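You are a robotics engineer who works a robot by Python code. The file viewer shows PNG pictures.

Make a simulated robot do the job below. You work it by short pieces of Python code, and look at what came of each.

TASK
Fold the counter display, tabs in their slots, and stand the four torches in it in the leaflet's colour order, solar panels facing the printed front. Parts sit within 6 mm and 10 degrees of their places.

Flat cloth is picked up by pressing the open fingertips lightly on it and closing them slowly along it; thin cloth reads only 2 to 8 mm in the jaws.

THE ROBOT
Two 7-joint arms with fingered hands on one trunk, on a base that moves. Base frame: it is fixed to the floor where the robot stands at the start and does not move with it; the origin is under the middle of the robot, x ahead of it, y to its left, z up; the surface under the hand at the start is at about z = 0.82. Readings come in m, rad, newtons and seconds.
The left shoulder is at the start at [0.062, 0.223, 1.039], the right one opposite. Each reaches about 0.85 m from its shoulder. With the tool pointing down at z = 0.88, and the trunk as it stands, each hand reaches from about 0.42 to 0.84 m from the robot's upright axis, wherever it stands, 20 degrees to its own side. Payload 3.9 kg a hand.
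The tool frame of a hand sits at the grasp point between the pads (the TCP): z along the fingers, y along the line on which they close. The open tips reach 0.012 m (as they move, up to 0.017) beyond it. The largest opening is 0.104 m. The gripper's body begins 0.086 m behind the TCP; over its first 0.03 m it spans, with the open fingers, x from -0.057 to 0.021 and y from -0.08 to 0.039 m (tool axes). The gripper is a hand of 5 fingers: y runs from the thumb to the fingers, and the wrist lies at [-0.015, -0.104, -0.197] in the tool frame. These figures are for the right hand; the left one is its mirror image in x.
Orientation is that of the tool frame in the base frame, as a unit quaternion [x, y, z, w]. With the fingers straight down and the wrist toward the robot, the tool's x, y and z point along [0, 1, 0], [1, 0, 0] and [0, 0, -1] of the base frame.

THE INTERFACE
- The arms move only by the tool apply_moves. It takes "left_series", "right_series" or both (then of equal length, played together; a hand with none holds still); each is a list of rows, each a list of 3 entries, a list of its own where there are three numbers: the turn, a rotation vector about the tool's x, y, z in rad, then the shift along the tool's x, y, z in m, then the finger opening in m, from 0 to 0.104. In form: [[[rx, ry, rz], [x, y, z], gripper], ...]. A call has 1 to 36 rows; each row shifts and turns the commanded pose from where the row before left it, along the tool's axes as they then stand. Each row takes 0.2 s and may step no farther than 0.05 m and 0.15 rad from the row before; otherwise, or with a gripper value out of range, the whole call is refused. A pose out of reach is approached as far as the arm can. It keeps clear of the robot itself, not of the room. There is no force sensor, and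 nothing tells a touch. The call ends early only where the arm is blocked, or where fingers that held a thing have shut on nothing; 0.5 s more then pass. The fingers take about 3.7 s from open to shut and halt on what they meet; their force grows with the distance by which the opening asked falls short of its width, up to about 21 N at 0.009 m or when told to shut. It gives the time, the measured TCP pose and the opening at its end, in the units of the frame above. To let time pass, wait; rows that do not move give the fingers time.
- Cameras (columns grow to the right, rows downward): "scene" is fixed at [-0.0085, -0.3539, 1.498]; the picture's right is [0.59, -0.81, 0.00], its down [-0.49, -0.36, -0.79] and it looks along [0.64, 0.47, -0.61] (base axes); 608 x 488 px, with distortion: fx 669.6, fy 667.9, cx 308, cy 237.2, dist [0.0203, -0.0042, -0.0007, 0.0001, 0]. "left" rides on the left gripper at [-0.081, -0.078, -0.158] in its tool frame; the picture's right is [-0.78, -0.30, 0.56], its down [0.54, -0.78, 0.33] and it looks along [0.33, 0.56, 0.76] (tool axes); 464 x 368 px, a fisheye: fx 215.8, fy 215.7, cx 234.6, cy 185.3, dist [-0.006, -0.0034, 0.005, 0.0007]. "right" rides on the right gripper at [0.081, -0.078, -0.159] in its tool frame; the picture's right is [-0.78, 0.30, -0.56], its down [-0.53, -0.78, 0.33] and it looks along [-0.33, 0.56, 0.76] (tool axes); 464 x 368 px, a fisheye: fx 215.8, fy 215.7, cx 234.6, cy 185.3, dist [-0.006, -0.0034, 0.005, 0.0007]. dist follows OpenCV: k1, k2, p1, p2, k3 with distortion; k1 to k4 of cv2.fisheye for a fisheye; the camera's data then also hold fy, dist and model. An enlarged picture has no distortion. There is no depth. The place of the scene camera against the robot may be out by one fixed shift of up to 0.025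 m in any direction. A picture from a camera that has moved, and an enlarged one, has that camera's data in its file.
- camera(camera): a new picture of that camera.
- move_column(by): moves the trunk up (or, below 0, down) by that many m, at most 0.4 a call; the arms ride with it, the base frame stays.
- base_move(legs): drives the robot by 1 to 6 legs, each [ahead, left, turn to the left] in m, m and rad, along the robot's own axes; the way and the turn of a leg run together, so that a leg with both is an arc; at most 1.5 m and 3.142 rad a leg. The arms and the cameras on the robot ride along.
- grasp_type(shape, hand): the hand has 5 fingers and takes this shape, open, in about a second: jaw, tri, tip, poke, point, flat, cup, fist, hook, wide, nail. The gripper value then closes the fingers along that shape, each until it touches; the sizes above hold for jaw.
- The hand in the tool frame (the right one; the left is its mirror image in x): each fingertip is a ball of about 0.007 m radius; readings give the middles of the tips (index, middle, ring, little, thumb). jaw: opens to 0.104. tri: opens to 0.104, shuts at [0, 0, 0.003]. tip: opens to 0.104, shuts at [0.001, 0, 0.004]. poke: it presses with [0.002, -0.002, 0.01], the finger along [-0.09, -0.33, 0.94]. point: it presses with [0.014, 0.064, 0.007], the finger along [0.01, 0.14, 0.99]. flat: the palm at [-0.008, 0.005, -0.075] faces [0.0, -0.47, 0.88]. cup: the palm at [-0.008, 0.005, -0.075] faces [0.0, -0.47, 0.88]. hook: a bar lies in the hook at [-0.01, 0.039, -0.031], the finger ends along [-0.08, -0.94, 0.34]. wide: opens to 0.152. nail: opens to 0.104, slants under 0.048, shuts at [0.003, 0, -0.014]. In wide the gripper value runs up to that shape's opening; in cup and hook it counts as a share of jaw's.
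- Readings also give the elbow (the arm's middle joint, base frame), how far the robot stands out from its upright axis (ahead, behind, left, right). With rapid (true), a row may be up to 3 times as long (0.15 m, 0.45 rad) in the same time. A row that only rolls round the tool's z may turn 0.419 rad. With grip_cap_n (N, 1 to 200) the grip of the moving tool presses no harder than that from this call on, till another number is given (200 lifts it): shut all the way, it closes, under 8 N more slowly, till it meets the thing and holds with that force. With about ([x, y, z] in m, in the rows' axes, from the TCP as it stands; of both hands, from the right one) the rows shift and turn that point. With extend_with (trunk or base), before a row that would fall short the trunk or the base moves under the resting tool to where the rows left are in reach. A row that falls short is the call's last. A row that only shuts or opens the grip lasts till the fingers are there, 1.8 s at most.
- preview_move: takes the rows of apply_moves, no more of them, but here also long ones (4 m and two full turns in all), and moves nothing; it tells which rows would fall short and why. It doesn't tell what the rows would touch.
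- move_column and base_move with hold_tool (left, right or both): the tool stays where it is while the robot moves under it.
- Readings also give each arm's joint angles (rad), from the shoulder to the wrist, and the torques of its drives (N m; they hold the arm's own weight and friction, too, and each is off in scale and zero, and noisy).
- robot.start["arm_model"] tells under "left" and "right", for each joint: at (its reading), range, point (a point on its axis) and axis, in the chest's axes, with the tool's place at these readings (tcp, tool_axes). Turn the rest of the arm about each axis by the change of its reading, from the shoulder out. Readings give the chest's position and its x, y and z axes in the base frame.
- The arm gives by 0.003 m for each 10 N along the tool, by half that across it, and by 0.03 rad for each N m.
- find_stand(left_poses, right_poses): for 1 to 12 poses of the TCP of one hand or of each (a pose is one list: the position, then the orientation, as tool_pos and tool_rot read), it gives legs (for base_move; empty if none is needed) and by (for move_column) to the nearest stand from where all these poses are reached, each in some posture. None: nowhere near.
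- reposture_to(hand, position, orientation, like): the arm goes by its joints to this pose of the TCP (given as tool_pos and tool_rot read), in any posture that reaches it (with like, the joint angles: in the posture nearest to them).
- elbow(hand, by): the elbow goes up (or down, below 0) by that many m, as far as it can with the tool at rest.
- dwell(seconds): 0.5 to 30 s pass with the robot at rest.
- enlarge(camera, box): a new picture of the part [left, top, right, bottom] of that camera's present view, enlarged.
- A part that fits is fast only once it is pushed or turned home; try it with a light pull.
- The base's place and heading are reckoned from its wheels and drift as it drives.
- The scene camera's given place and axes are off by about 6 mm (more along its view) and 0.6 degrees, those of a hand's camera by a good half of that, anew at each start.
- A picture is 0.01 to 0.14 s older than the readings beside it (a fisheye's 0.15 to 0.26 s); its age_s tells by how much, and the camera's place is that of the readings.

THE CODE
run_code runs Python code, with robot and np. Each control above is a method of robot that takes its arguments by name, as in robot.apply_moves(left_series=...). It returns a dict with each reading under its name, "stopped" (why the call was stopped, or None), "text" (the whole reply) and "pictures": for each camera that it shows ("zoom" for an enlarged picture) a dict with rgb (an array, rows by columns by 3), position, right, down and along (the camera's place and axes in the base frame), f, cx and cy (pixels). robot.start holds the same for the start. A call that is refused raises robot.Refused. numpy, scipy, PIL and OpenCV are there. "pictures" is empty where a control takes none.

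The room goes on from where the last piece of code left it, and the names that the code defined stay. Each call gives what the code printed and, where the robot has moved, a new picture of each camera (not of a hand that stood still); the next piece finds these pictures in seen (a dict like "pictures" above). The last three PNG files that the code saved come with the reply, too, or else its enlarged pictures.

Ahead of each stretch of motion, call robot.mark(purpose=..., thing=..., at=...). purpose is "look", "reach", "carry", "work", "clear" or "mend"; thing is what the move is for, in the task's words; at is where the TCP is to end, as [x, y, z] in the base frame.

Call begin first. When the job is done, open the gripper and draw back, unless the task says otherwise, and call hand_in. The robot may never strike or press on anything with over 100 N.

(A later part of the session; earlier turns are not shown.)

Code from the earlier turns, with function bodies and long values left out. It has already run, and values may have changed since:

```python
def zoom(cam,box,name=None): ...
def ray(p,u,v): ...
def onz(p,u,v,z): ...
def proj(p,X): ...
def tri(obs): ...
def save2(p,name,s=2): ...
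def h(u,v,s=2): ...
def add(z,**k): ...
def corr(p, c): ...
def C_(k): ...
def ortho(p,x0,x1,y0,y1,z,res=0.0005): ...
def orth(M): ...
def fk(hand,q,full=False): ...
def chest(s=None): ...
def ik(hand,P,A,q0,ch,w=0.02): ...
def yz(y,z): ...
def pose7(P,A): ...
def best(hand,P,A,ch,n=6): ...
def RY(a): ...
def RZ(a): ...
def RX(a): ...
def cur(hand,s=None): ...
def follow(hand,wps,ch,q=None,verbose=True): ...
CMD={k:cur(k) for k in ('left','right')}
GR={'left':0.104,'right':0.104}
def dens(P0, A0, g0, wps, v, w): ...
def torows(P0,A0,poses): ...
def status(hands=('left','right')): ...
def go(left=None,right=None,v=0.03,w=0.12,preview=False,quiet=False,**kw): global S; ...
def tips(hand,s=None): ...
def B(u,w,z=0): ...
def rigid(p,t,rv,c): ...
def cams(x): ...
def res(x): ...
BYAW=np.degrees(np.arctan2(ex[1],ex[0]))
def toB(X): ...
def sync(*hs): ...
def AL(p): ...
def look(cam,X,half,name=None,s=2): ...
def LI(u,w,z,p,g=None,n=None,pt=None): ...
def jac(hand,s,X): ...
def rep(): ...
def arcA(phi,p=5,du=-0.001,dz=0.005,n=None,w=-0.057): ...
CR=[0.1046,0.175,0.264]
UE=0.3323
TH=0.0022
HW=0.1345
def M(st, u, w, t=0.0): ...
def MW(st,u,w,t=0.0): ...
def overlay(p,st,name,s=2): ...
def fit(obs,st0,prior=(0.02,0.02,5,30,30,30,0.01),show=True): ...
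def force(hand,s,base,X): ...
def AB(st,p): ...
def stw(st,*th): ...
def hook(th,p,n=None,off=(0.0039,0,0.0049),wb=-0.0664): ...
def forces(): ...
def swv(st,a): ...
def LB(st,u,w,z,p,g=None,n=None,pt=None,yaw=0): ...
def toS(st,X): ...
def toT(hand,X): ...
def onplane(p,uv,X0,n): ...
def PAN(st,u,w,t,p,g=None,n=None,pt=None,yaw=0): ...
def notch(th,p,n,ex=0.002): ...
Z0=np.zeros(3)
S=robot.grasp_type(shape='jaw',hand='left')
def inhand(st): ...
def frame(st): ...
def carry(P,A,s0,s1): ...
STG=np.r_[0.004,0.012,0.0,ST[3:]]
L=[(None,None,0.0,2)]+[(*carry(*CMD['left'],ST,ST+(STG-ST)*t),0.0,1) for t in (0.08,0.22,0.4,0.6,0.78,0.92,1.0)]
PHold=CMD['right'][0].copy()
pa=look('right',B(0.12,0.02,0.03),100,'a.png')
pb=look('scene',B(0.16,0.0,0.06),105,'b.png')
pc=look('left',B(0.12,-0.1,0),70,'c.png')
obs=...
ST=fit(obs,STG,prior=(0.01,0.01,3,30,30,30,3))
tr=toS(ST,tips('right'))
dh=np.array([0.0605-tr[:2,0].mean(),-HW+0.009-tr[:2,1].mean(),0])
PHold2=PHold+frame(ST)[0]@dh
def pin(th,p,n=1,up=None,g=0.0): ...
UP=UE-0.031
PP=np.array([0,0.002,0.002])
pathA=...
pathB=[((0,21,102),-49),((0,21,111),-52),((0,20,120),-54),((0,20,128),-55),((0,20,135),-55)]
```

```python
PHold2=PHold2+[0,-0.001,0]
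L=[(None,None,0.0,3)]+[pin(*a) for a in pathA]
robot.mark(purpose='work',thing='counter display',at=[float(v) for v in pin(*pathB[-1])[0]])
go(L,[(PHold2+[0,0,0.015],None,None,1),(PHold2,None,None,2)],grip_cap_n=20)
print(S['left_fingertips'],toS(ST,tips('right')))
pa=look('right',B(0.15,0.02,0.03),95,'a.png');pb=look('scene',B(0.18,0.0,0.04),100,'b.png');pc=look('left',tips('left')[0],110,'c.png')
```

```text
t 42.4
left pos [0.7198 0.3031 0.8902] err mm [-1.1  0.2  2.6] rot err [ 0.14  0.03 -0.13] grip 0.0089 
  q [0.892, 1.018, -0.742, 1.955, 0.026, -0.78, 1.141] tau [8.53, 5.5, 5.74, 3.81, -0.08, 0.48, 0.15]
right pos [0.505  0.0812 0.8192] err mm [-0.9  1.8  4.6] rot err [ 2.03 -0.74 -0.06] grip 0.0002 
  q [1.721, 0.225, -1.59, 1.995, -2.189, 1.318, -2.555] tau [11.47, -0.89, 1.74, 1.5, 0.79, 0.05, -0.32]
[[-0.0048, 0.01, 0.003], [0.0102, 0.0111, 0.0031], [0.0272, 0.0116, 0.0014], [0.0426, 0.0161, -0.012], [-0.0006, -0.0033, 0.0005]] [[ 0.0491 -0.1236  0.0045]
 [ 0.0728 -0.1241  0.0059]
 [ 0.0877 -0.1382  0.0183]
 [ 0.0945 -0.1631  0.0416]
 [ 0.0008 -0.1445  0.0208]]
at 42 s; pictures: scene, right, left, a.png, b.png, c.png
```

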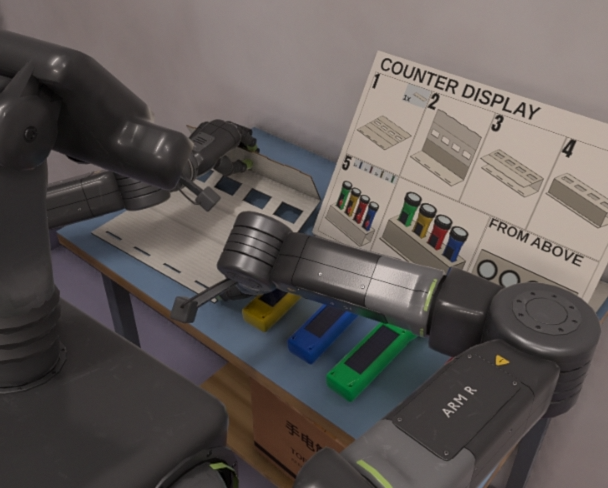

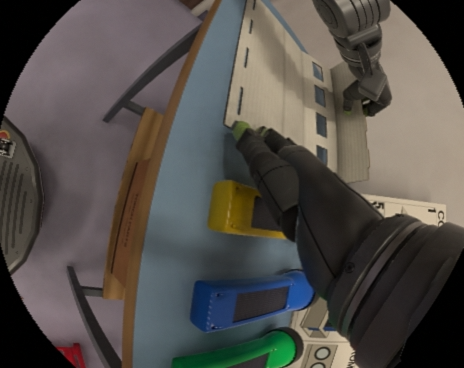

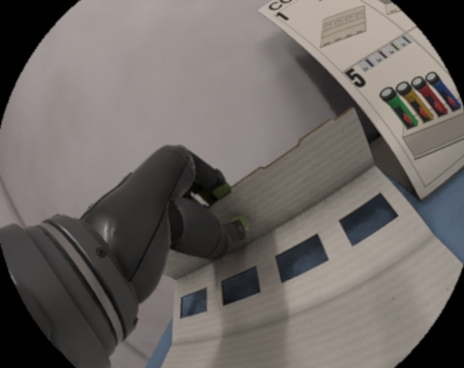

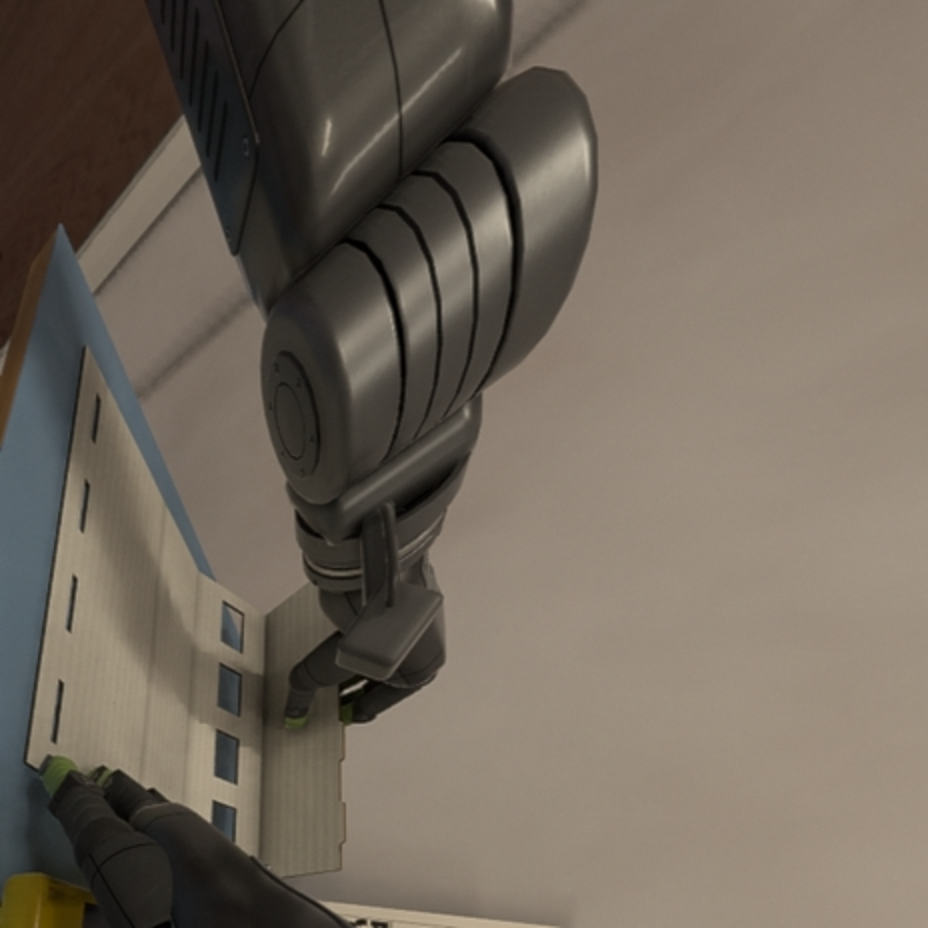

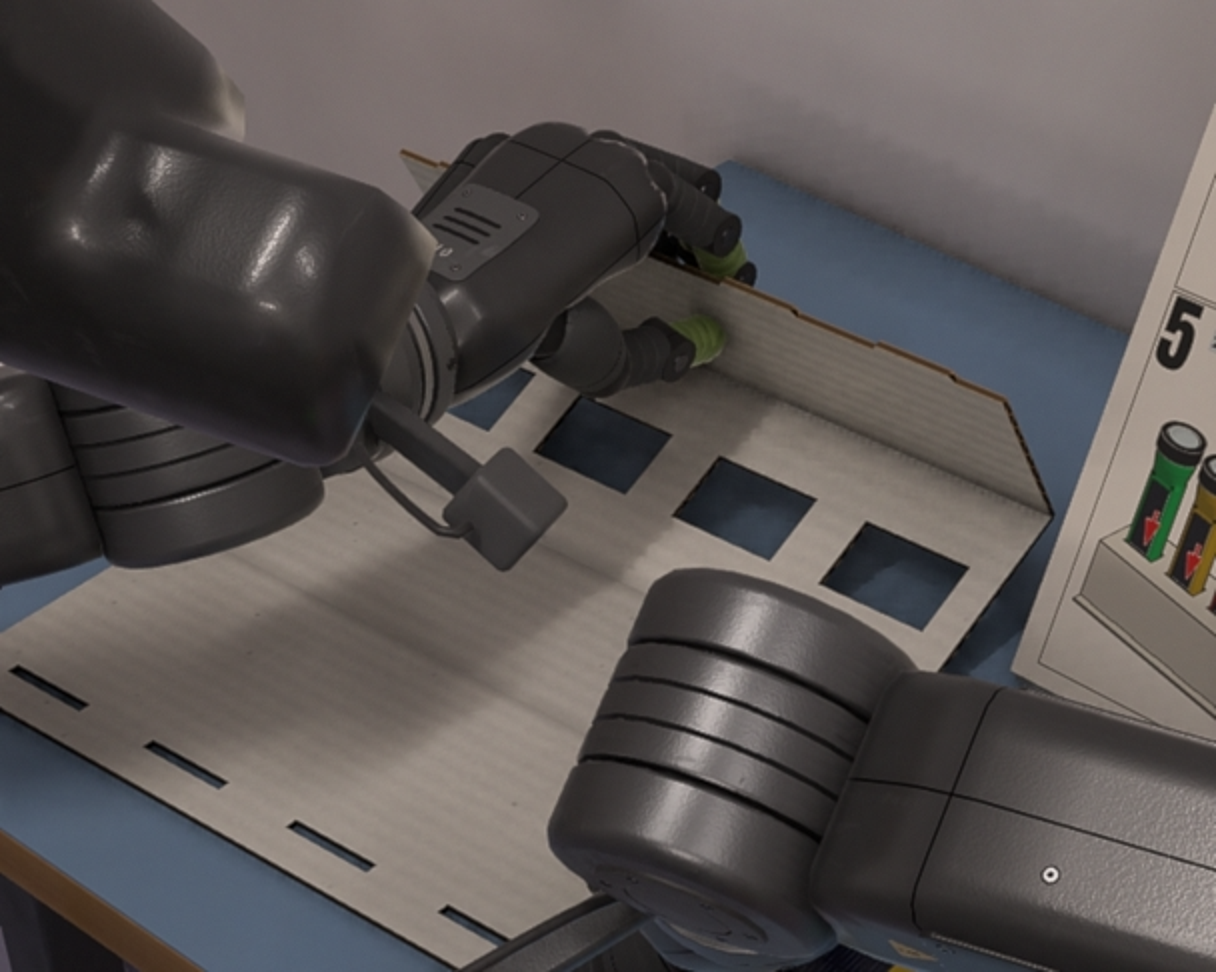

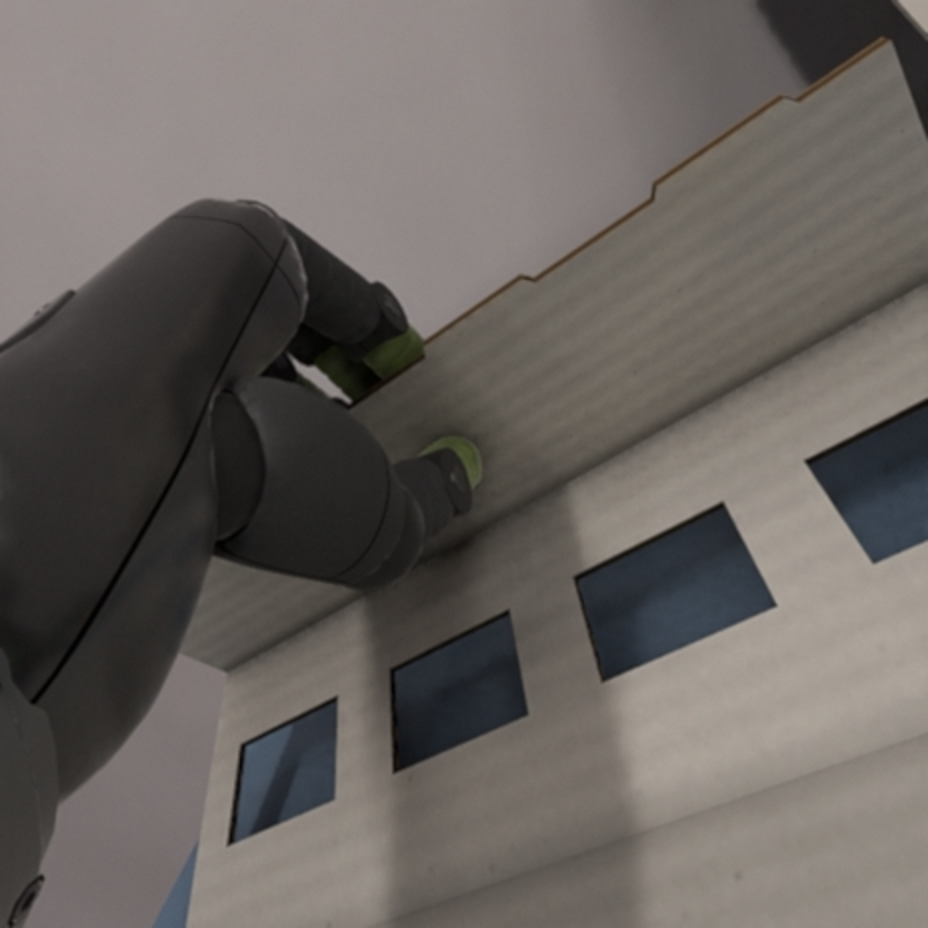

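```python
HD=TH/2
def M(st,u,w,t=0.0):
    th0=st[6] if len(st)>6 else 0
    p=np.array([0,-HD]);a=np.radians(th0);u0=0
    for c,th in zip(CR,st[3:6]):
        if u<=c: break
        p=p+(c-u0)*np.array([np.cos(a),np.sin(a)]);u0=c;a+=np.radians(th)
    p=p+(u-u0)*np.array([np.cos(a),np.sin(a)])+(HD-t)*np.array([-np.sin(a),np.cos(a)])
    return RZ(st[2])@np.array([p[0],w,p[1]])+[st[0],st[1],0]
obs=[(pa,dict(cNL=(86,344),cNR=(27,762),cFR=(341,870),h1NL=(223,599),h1FR=(243,655),h2NL=(219,661),h2FR=(240,718),h3NL=(216,729),h3FR=(237,785))),
(pb,dict(cFL=(401,152),cFR=(1002,404),h2NL=(534,452),h2FL=(579,395),h2FR=(673,433),h2NR=(627,494),h3NL=(672,515),h3FL=(719,455),h3FR=(818,497),h3NR=(770,560),h4NL=(819,582),h4FL=(865,521),h4FR=(969,565),h4NR=(922,631),s1NL=(7,671),s1FR=(90,705),s2NL=(143,747),s2FR=(229,782),s3NL=(286,826),s3FR=(377,864),s4NL=(437,911))),
(pc,dict(cFR=(891,41),h1FL=(241,743),h1FR=(338,696),h1NR=(335,800),h1NL=(227,847),h2FL=(389,668),h2FR=(510,609),h2NR=(528,715),h2NL=(393,774),h3FL=(573,577),h3FR=(723,501),h3NR=(777,606),h3NL=(603,682),h4FL=(804,461),h4NL=(874,563)))]
for HD in (0,TH/2,TH):
    s_=fit(obs,stw(ST,0,22,93),prior=(0.01,0.01,3,30,30,30,.3))
HD=0;ST=fit(obs,stw(ST,0,22,93),prior=(0.01,0.01,3,30,30,30,.3));inhand(ST)
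P,A=cur('left');W=P+A@np.array([0.015,-0.104,-0.197]);print('wrist',W,toS(ST,W),proj(pa,W)*2)
o,d=ray(pa,*h(262,360));print(o+d*np.linalg.norm(W-o),S['left_elbow'],S['chest position'])
```

```text
state [ 0.0062  0.0044  2.4648 -0.3888 23.2551 92.7742  0.02  ] +- [0.0006 0.0006 0.0781 0.7511 0.7055 0.3877 0.2971] res mm [0.6 0.2 1.  0.5 0.7 1.  0.1 0.4 0.7 1.2 1.4 0.4 0.8 0.7 0.3 0.1 0.3 0.8 0.2 0.3 0.4 0.7 0.2 0.4 0.2 0.3 0.1 0.2 0.3 0.1 0.5 0.7 0.2 0.4 0.3 0.7 0.2
 0.3 0.3 0.3 0.3 0.3 0.4 0.1 0.3]
state [ 0.0063  0.0043  2.4039 -0.2429 23.5153 91.144   0.0217] +- [0.0006 0.0006 0.0784 0.754  0.7018 0.3845 0.2971] res mm [0.4 0.2 0.9 0.5 0.8 0.9 0.2 0.4 0.8 0.9 1.1 0.5 0.9 0.6 0.4 0.1 0.1 0.7 0.2 0.4 0.3 0.7 0.  0.6 0.3 0.3 0.2 0.1 0.3 0.2 0.5 0.6 0.1 0.3 0.3 0.6 0.2
 0.3 0.2 0.2 0.2 0.3 0.4 0.2 0.2]
state [ 0.0063  0.0042  2.3431 -0.1017 23.7425 89.553   0.0348] +- [0.0006 0.0006 0.0788 0.7569 0.6982 0.3813 0.297 ] res mm [0.2 0.3 1.  0.4 0.8 0.8 0.4 0.4 0.9 0.5 0.9 0.5 0.9 0.5 0.5 0.2 0.  0.7 0.3 0.5 0.2 0.7 0.1 0.8 0.5 0.4 0.3 0.1 0.3 0.2 0.6 0.6 0.1 0.3 0.2 0.5 0.3
 0.2 0.2 0.1 0.1 0.2 0.3 0.3 0.1]
state [ 0.0062  0.0044  2.4648 -0.3888 23.2551 92.7742  0.02  ] +- [0.0006 0.0006 0.0781 0.7511 0.7055 0.3877 0.2971] res mm [0.6 0.2 1.  0.5 0.7 1.  0.1 0.4 0.7 1.2 1.4 0.4 0.8 0.7 0.3 0.1 0.3 0.8 0.2 0.3 0.4 0.7 0.2 0.4 0.2 0.3 0.1 0.2 0.3 0.1 0.5 0.7 0.2 0.4 0.3 0.7 0.2
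 0.3 0.3 0.3 0.3 0.3 0.4 0.1 0.3]
edge [ 0.0003  0.0135 -0.0256] c3 [ 0.0003 -0.0091  0.0389] lag 19.3110645045607 depth 0.02981787066722749
wrist [0.5071 0.32   0.9561] [0.0242 0.0159 0.1345] [[393.9907 325.9989]]
[0.4912 0.3261 0.9159] [0.2626, 0.4943, 0.9092] [0.0999, 0.0085, 1.0465]
at 42 s; pictures: none, as the robot has not moved
```

```python
HD=TH/2;ST=fit(obs,stw(ST,0,22,93),prior=(0.01,0.01,3,30,30,30,.3),show=False)
UP=UE-0.030
pathB=[((0,22,102),-48),((0,22,111),-50),((0,22,120),-51),((0,22,129),-52),((0,22,137),-52)]
go([pin(*a) for a in pathB],grip_cap_n=14)
print(S['left_fingertips'],S['left_elbow'])
pa=look('right',B(0.15,0.02,0.03),95,'a.png');pb=look('scene',B(0.18,0.0,0.04),100,'b.png');pc=look('left',B(0.22,-0.06,0.04),110,'c.png')
```

```text
t 43.9
left pos [0.7008 0.3059 0.8698] err mm [-1.1  0.7  2.6] rot err [ 0.18 -0.01 -0.1 ] grip 0.0076 
  q [0.654, 0.998, -0.616, 1.995, -0.304, -0.702, 1.325] tau [6.13, 6.45, 4.31, 4.54, 0.02, 0.58, 0.12]
[[-0.005, 0.0098, 0.0026], [0.0116, 0.0114, 0.0022], [0.0272, 0.01, 0.0016], [0.0413, 0.0145, -0.0119], [-0.0014, -0.0027, 0.0009]] [0.2311, 0.4911, 0.8777]
at 44 s; pictures: scene, left, a.png, b.png, c.png
```

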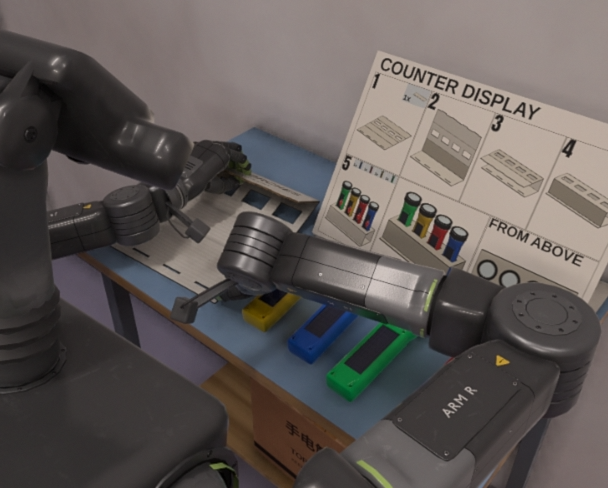

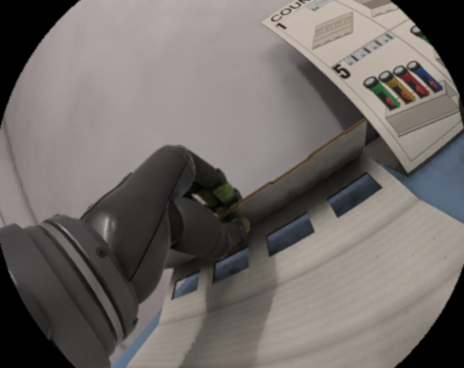

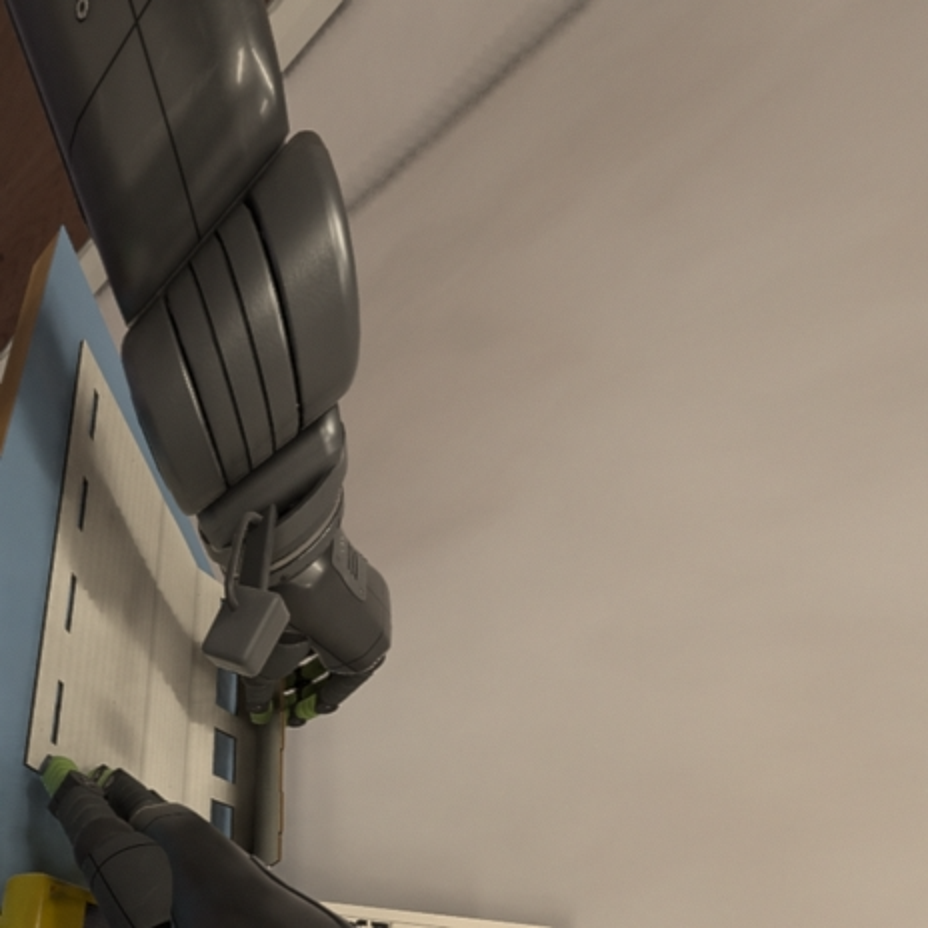

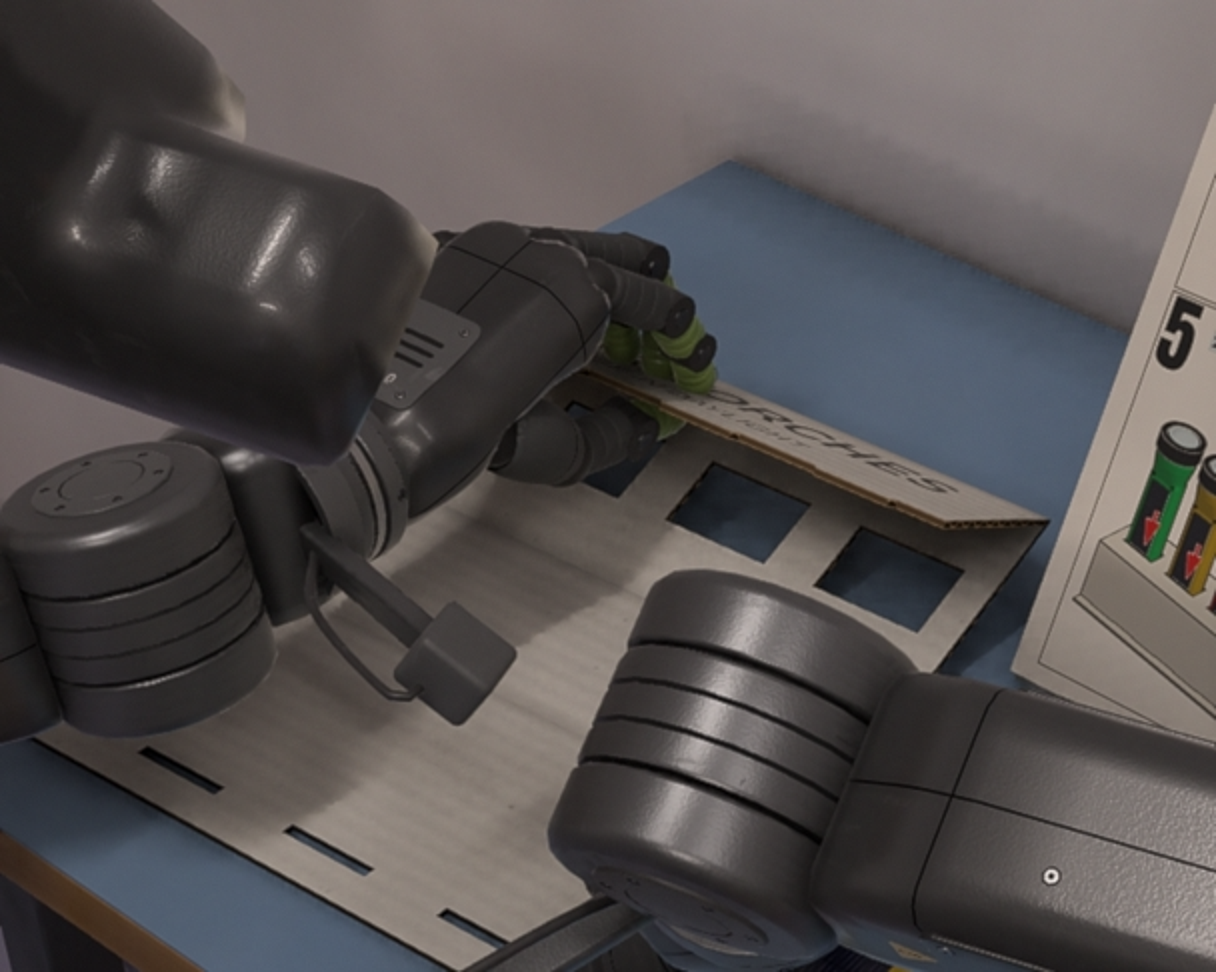

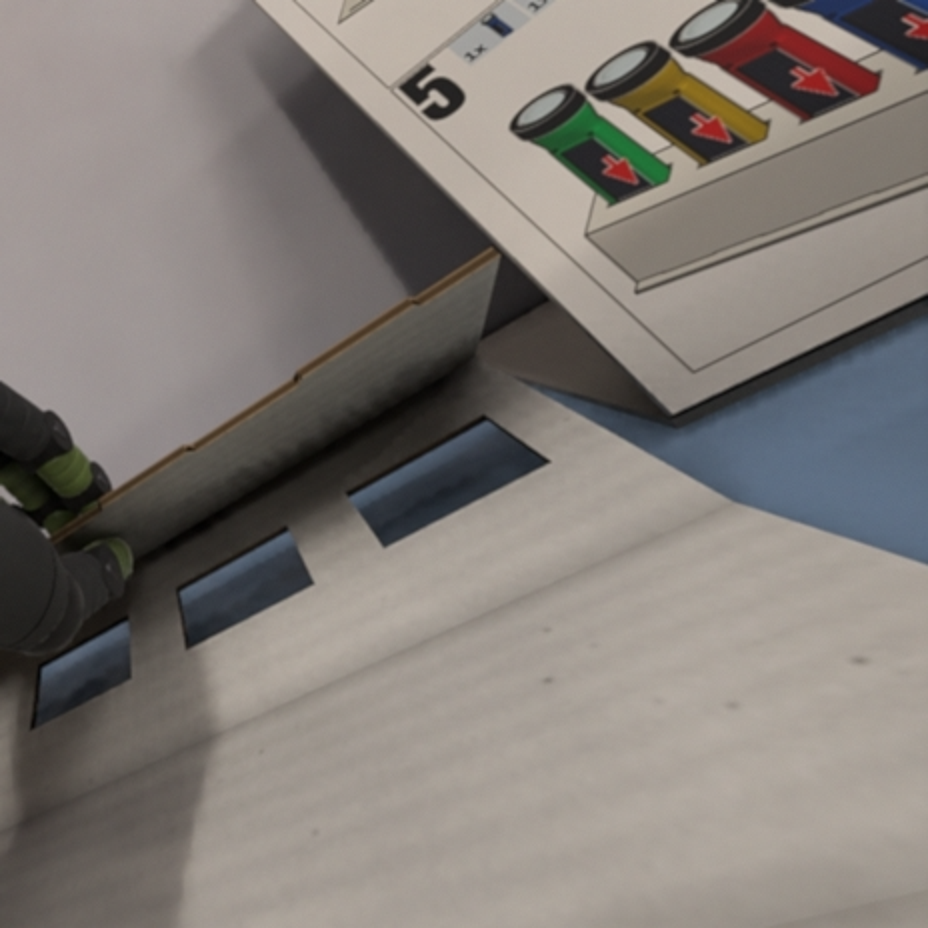

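```python
obs=[(pa,dict(cNL=(83,340),cNR=(27,762),cFR=(276,863))),
(pb,dict(cFR=(941,529),h3NL=(665,519),h3FL=(713,462),h3FR=(811,504),h3NR=(763,563),h4NL=(813,585),h4FL=(860,526),h4FR=(965,571),h4NR=(917,632),s2NL=(137,753),s2FR=(224,788),s3NL=(283,831),s3FR=(374,868),s4NL=(436,914))),
(pc,dict(cFR=(500,254),h2NL=(31,730),h2NR=(133,677),h3FL=(175,590),h3FR=(287,526),h3NR=(316,583),h3NL=(187,649),h4FL=(345,493),h4NL=(385,548),h4FR=(486,415),h4NR=(552,462)))]
ST=fit(obs,stw(ST,0,22,135),prior=(0.01,0.01,3,30,30,30,.3));inhand(ST);STL=ST.copy()
L=[pin((1,22,125),-48,g=0.004),pin((3,22,113),-43,g=0.012),pin((5,22,103),-38,g=0.018),pin((7,22,96),-33,g=0.024),pin((9,22,92),-28,g=0.03),pin((10,22,90),-20,n=4,up=UE-0.012,g=0.052)]
robot.mark(purpose='clear',thing='counter display',at=[float(v) for v in L[-1][0]])
go(L)
pa=look('right',B(0.15,0.02,0.03),95,'a.png');pb=look('scene',B(0.18,0.0,0.04),100,'b.png');pc=look('left',B(0.22,-0.04,0.07),110,'c.png')
```

```text
state [  0.0041   0.0034   3.1983   0.1228  19.5591 130.9807  -0.0072] +- [0.0007 0.0007 0.1031 0.8069 0.9537 0.4357 0.2982] res mm [0.5 1.1 1.1 0.3 0.1 0.2 0.3 0.3 0.2 0.2 0.1 0.1 0.4 0.2 0.4 0.2 0.3 0.5 0.1 0.5 1.  0.1 0.5 0.3 0.4 0.2 0.3 0.3]
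edge [-0.0008 -0.0016 -0.0252] c3 [0.     0.0087 0.0423] lag -8.644284633645157 depth 0.027412488574988573
t 46.2
left pos [0.6944 0.3075 0.9278] err mm [-3.3  0.1 -1. ] rot err [ 0.07  0.3  -0.02] grip 0.0493 
  q [1.283, 0.995, -0.806, 1.888, 0.756, -1.236, 0.738] tau [12.58, 3.69, 7.38, 1.65, -0.66, 0.73, 0.01]
at 46 s; pictures: scene, left, a.png, b.png, c.png
```

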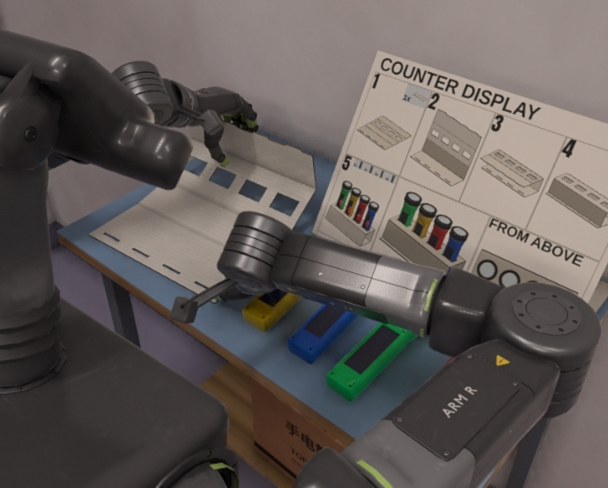

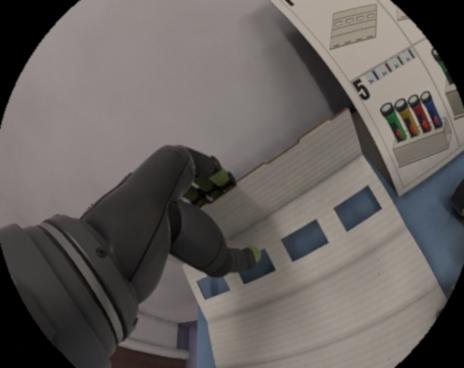

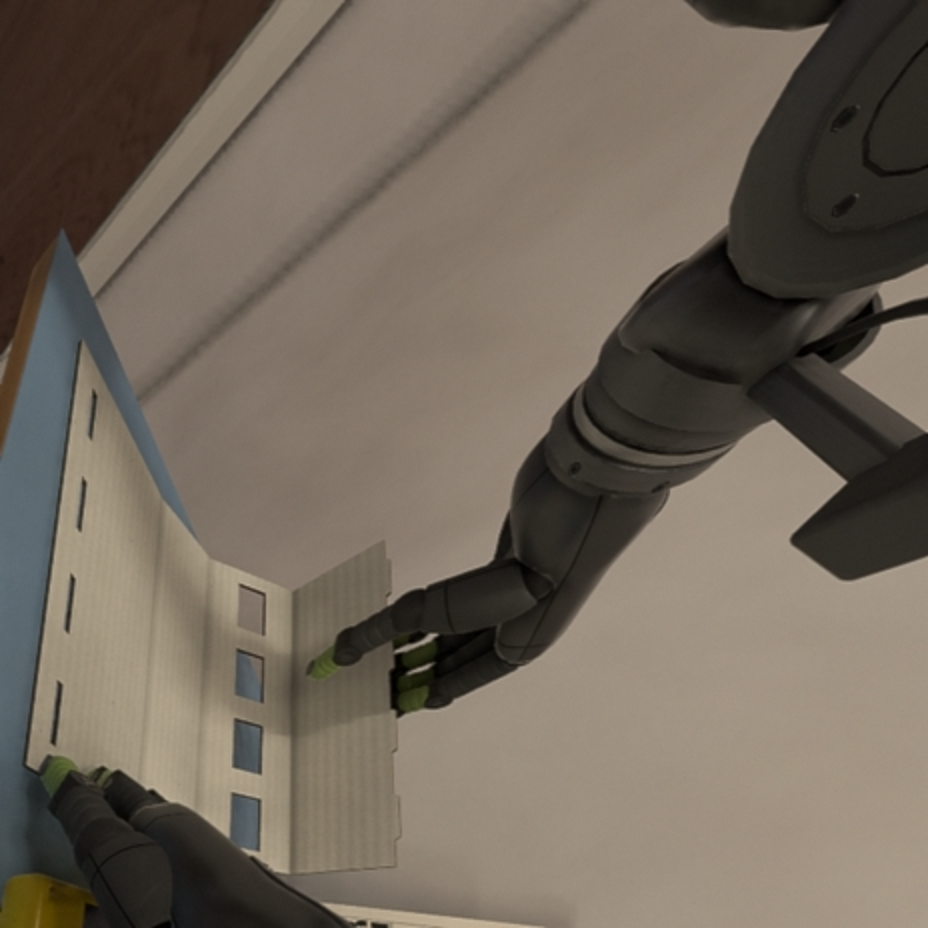

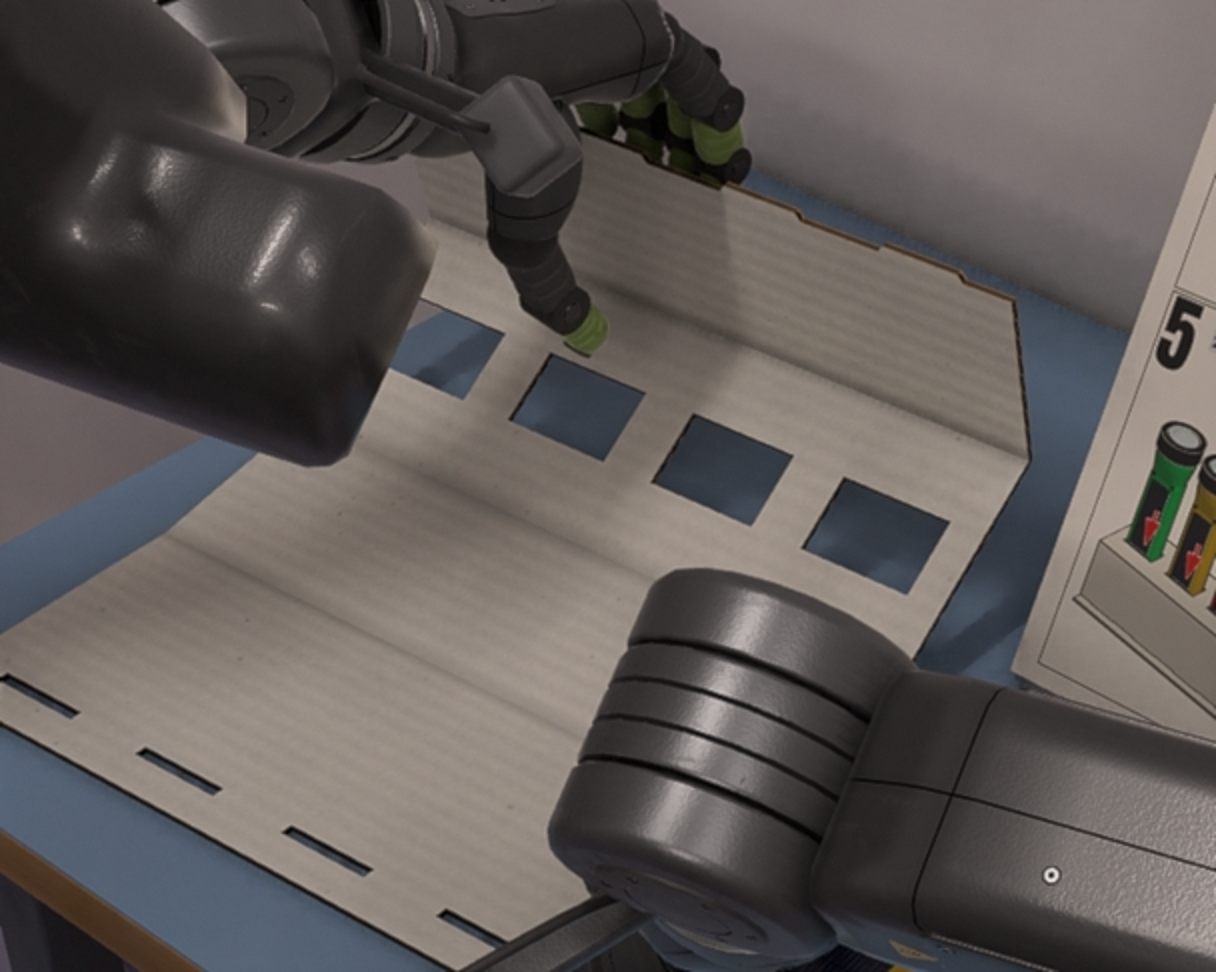

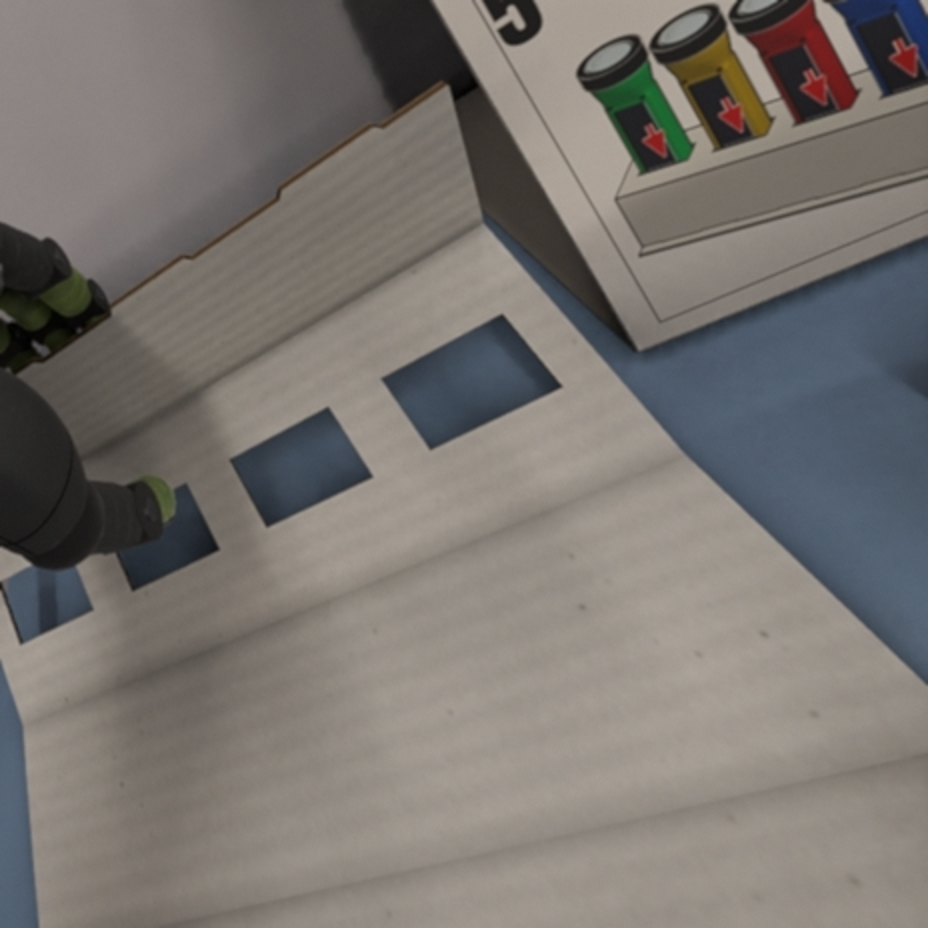

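```python
obs=[(pa,dict(cNL=(81,340),cNR=(27,763),cFR=(396,867),cFL=(384,540),h1NL=(239,582),h1FR=(265,636),h2NL=(236,649),h2FR=(264,703),h3NL=(233,718),h3FR=(262,774),h4NL=(231,792),h4FR=(260,851))),
(pb,dict(cFR=(1011,302),h2NL=(509,420),h2FL=(551,352),h2FR=(646,391),h2NR=(604,461),h3NL=(651,482),h3FL=(693,413),h3FR=(794,454),h3NR=(753,526),h4NL=(802,548),h4FL=(844,477),h4FR=(950,520),h4NR=(910,594),s2NL=(135,754),s2FR=(222,789),s3NL=(281,832),s3FR=(372,869),s4NL=(435,915))),
(pc,dict(cFR=(449,86),h2NL=(133,592),h2NR=(220,550),h3FL=(229,460),h3FR=(330,406),h3NR=(374,477),h3NL=(267,527),h4FL=(381,380),h4NL=(432,450),h4FR=(503,314),h4NR=(564,386)))]
ST=fit(obs,stw(ST,12,24,70),prior=(0.01,0.01,3,30,30,30,.3));inhand(ST);print(S['left_fingertips'])
```

```text
state [ 0.0031  0.0027  3.406   9.5546 23.8425 65.7972  0.0681] +- [0.0007 0.0007 0.0891 0.8141 0.7696 0.4871 0.2927] res mm [0.5 0.7 0.8 0.4 0.8 0.4 0.8 0.7 0.8 0.7 0.3 0.4 0.2 0.5 0.1 0.6 0.2 0.3 0.2 0.5 0.4 0.3 0.2 0.6 0.8 0.3 0.4 0.  0.5 0.2 0.6 0.3 0.3 0.5 0.6 0.1 0.2
 0.4 0.4 0.1 0.4]
edge [-0.0019  0.0283 -0.0123] c3 [-0.002   0.0159  0.0549] lag 10.434843519399532 depth 0.01878789717485669
[[-0.0062, 0.0328, 0.0035], [0.0104, 0.0335, 0.0042], [0.0276, 0.0322, 0.0016], [0.0426, 0.0343, -0.0125], [0.0002, -0.0331, 0.0031]]
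at 46 s; pictures: none, as the robot has not moved
```

```python
TT=np.array([0,0.0585,0.0037]);CC=np.array([0,0.0505,-0.008])
def rake(t1,t2,p,n=1,ex=0.0,yaw=0,g=0.104):
    st=stw(ST,t1,t2,64);rel=t1+t2+p-95
    if rel<=0: r=PAN(st,CR[2],-0.002,TH,p,g,n=n,pt=CC,yaw=yaw)
    else: r=PAN(st,CR[2]-0.012-0.0065*np.radians(rel),-0.002,TH+0.0063,p,g,n=n,pt=TT,yaw=yaw)
    return (r[0]+frame(ST)[0]@np.array([ex,0,0]),)+r[1:]
r0=rake(9,23,22,ex=0.008,n=3)
ra=rake(9,23,8,ex=0.018,n=6);ra=(ra[0]+[0,0,0.035],ra[1],0.088,6)
pathC=[(11,26,21),(14,33,18),(18,42,13),(23,50,8),(28,58,4),(33,66,0),(38,74,-3)]
pathD=[(43,81,-5),(48,88,-6),(52,95,-6),(55,102,-6),(57,109,-6),(58,114,-6)]
L=[ra,r0]+[rake(*a) for a in pathC]
go(L+[rake(*a) for a in pathD]+[rake(75,105,-4),rake(90,90,-3)],preview=True);
follow('left',[(str(i),a[0],a[1]) for i,a in enumerate(L+[rake(*a) for a in pathD]+[rake(90,90,-3)])],chest());
for P_,A_,g_ in dens(*CMD['left'],GR['left'],[ra,r0],.03,.12):
    print(np.round(g_,3),toS(ST,P_+A_@np.array([0,g_/2+0.007,0.004])),toS(ST,P_+A_@np.array([0,-g_/2-0.007,0.003])),(MW(ST,UE+0.003,0)-P_)@A_)
print(toS(ST,MW(ST,CR[2],0)),toS(ST,MW(ST,UE,0)))
```

```text
24 rows; every row is in reach
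left fingertips at the last pose, as now bent (base frame): [[0.49, 0.295, 0.897], [0.49, 0.312, 0.897], [0.49, 0.328, 0.9], [0.491, 0.344, 0.913], [0.423, 0.3, 0.895]]
   0 [ 1.51  0.76 -0.89  1.41  1.03 -1.59  0.47] 0.0 0.0 [0.37 0.44 0.99]
   1 [ 1.56  0.65 -0.93  1.17  1.1  -1.73  0.38] 0.0 0.0 [0.4  0.41 1.  ]
   2 [ 1.55  0.69 -0.92  1.26  1.11 -1.75  0.42] 0.0 0.0 [0.39 0.42 1.  ]
   3 [ 1.53  0.74 -0.89  1.38  1.12 -1.75  0.47] 0.0 0.0 [0.38 0.43 1.  ]
   4 [ 1.5   0.82 -0.86  1.55  1.12 -1.73  0.54] 0.0 0.0 [0.36 0.45 0.99]
   5 [ 1.46  0.91 -0.82  1.72  1.12 -1.7   0.61] 0.0 0.0 [0.34 0.47 0.99]
   6 [ 1.42  0.99 -0.78  1.87  1.12 -1.67  0.68] 0.0 0.0 [0.32 0.49 0.99]
   7 [ 1.36  1.08 -0.75  2.02  1.12 -1.63  0.75] 0.0 0.0 [0.29 0.51 0.99]
   8 [ 1.31  1.16 -0.72  2.13  1.12 -1.57  0.8 ] 0.0 0.0 [0.27 0.52 0.99]
   9 [ 1.27  1.23 -0.7   2.23  1.11 -1.52  0.85] 0.0 0.0 [0.24 0.53 1.  ]
   10 [ 1.22  1.3  -0.69  2.3   1.11 -1.48  0.9 ] 0.0 0.0 [0.22 0.54 1.  ]
   11 [ 1.19  1.35 -0.69  2.35  1.11 -1.44  0.92] 0.0 0.0 [0.21 0.54 1.01]
   12 [ 1.16  1.39 -0.7   2.38  1.1  -1.4   0.95] 0.0 0.0 [0.2  0.54 1.01]
   13 [ 1.13  1.41 -0.71  2.41  1.08 -1.37  0.97] 0.0 0.0 [0.19 0.55 1.01]
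   14 [ 1.11  1.43 -0.72  2.42  1.06 -1.35  0.98] 0.0 0.0 [0.19 0.55 1.02]
   15 [ 1.13  1.52 -0.7   2.5   1.17 -1.35  1.01] 0.0 0.0 [0.16 0.55 1.04]
0.058 [0.2537 0.0011 0.1101] [0.184  0.0013 0.092 ] [-0.0012  0.0239 -0.02  ]
0.064 [0.2568 0.0005 0.1049] [0.18   0.0007 0.0914] [-0.0005  0.0229 -0.0247]
0.07 [ 0.2598 -0.0001  0.0992] [0.1761 0.     0.0914] [ 0.0001  0.0213 -0.0293]
0.076 [ 0.2625 -0.0008  0.093 ] [ 0.1725 -0.0007  0.0919] [ 0.0007  0.0191 -0.0337]
0.082 [ 0.2649 -0.0014  0.0863] [ 0.1691 -0.0013  0.0929] [ 0.0014  0.0163 -0.038 ]
0.088 [ 0.267  -0.002   0.0792] [ 0.1661 -0.002   0.0944] [ 0.002   0.0129 -0.042 ]
0.093 [ 0.2657 -0.002   0.067 ] [ 0.1612 -0.002   0.0916] [ 0.002   0.0106 -0.0509]
0.099 [ 0.2639 -0.002   0.0546] [ 0.1566 -0.002   0.0891] [ 0.002   0.007  -0.0597]
0.104 [ 0.2616 -0.002   0.0418] [ 0.1525 -0.002   0.087 ] [ 0.002   0.0019 -0.0681]
[ 0.2476 -0.      0.0608] [ 0.2362 -0.      0.1271]
at 46 s; pictures: scene
```

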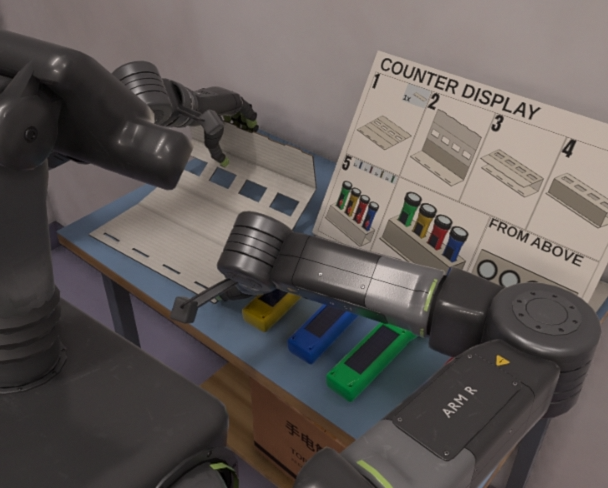

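```python
robot.mark(purpose='work',thing='counter display',at=[float(v) for v in rake(*pathD[-1])[0]])
go(L,grip_cap_n=200);print(S['left_fingertips'])
pa=look('right',B(0.11,0.02,0.05),105,'a.png');pb=look('scene',B(0.12,0.0,0.06),90,'b.png');pc=look('left',B(0.12,-0.03,0.08),130,'c.png')
```

```text
t 49.9
left pos [0.5571 0.3025 0.9392] err mm [-2.7  0.8  2. ] rot err [-0.19 -0.08  0.39] grip 0.0956 
  q [1.358, 1.164, -0.745, 2.18, 1.127, -1.602, 0.852] tau [8.91, 3.1, 5.58, 0.7, 0.06, 0.21, -0.05]
[[-0.0045, 0.0576, 0.0029], [0.0109, 0.0592, 0.0045], [0.0273, 0.059, 0.0001], [0.0431, 0.0574, -0.0185], [-0.0002, -0.0604, 0.0011]]
at 51 s; pictures: scene, left, a.png, b.png, c.png
```

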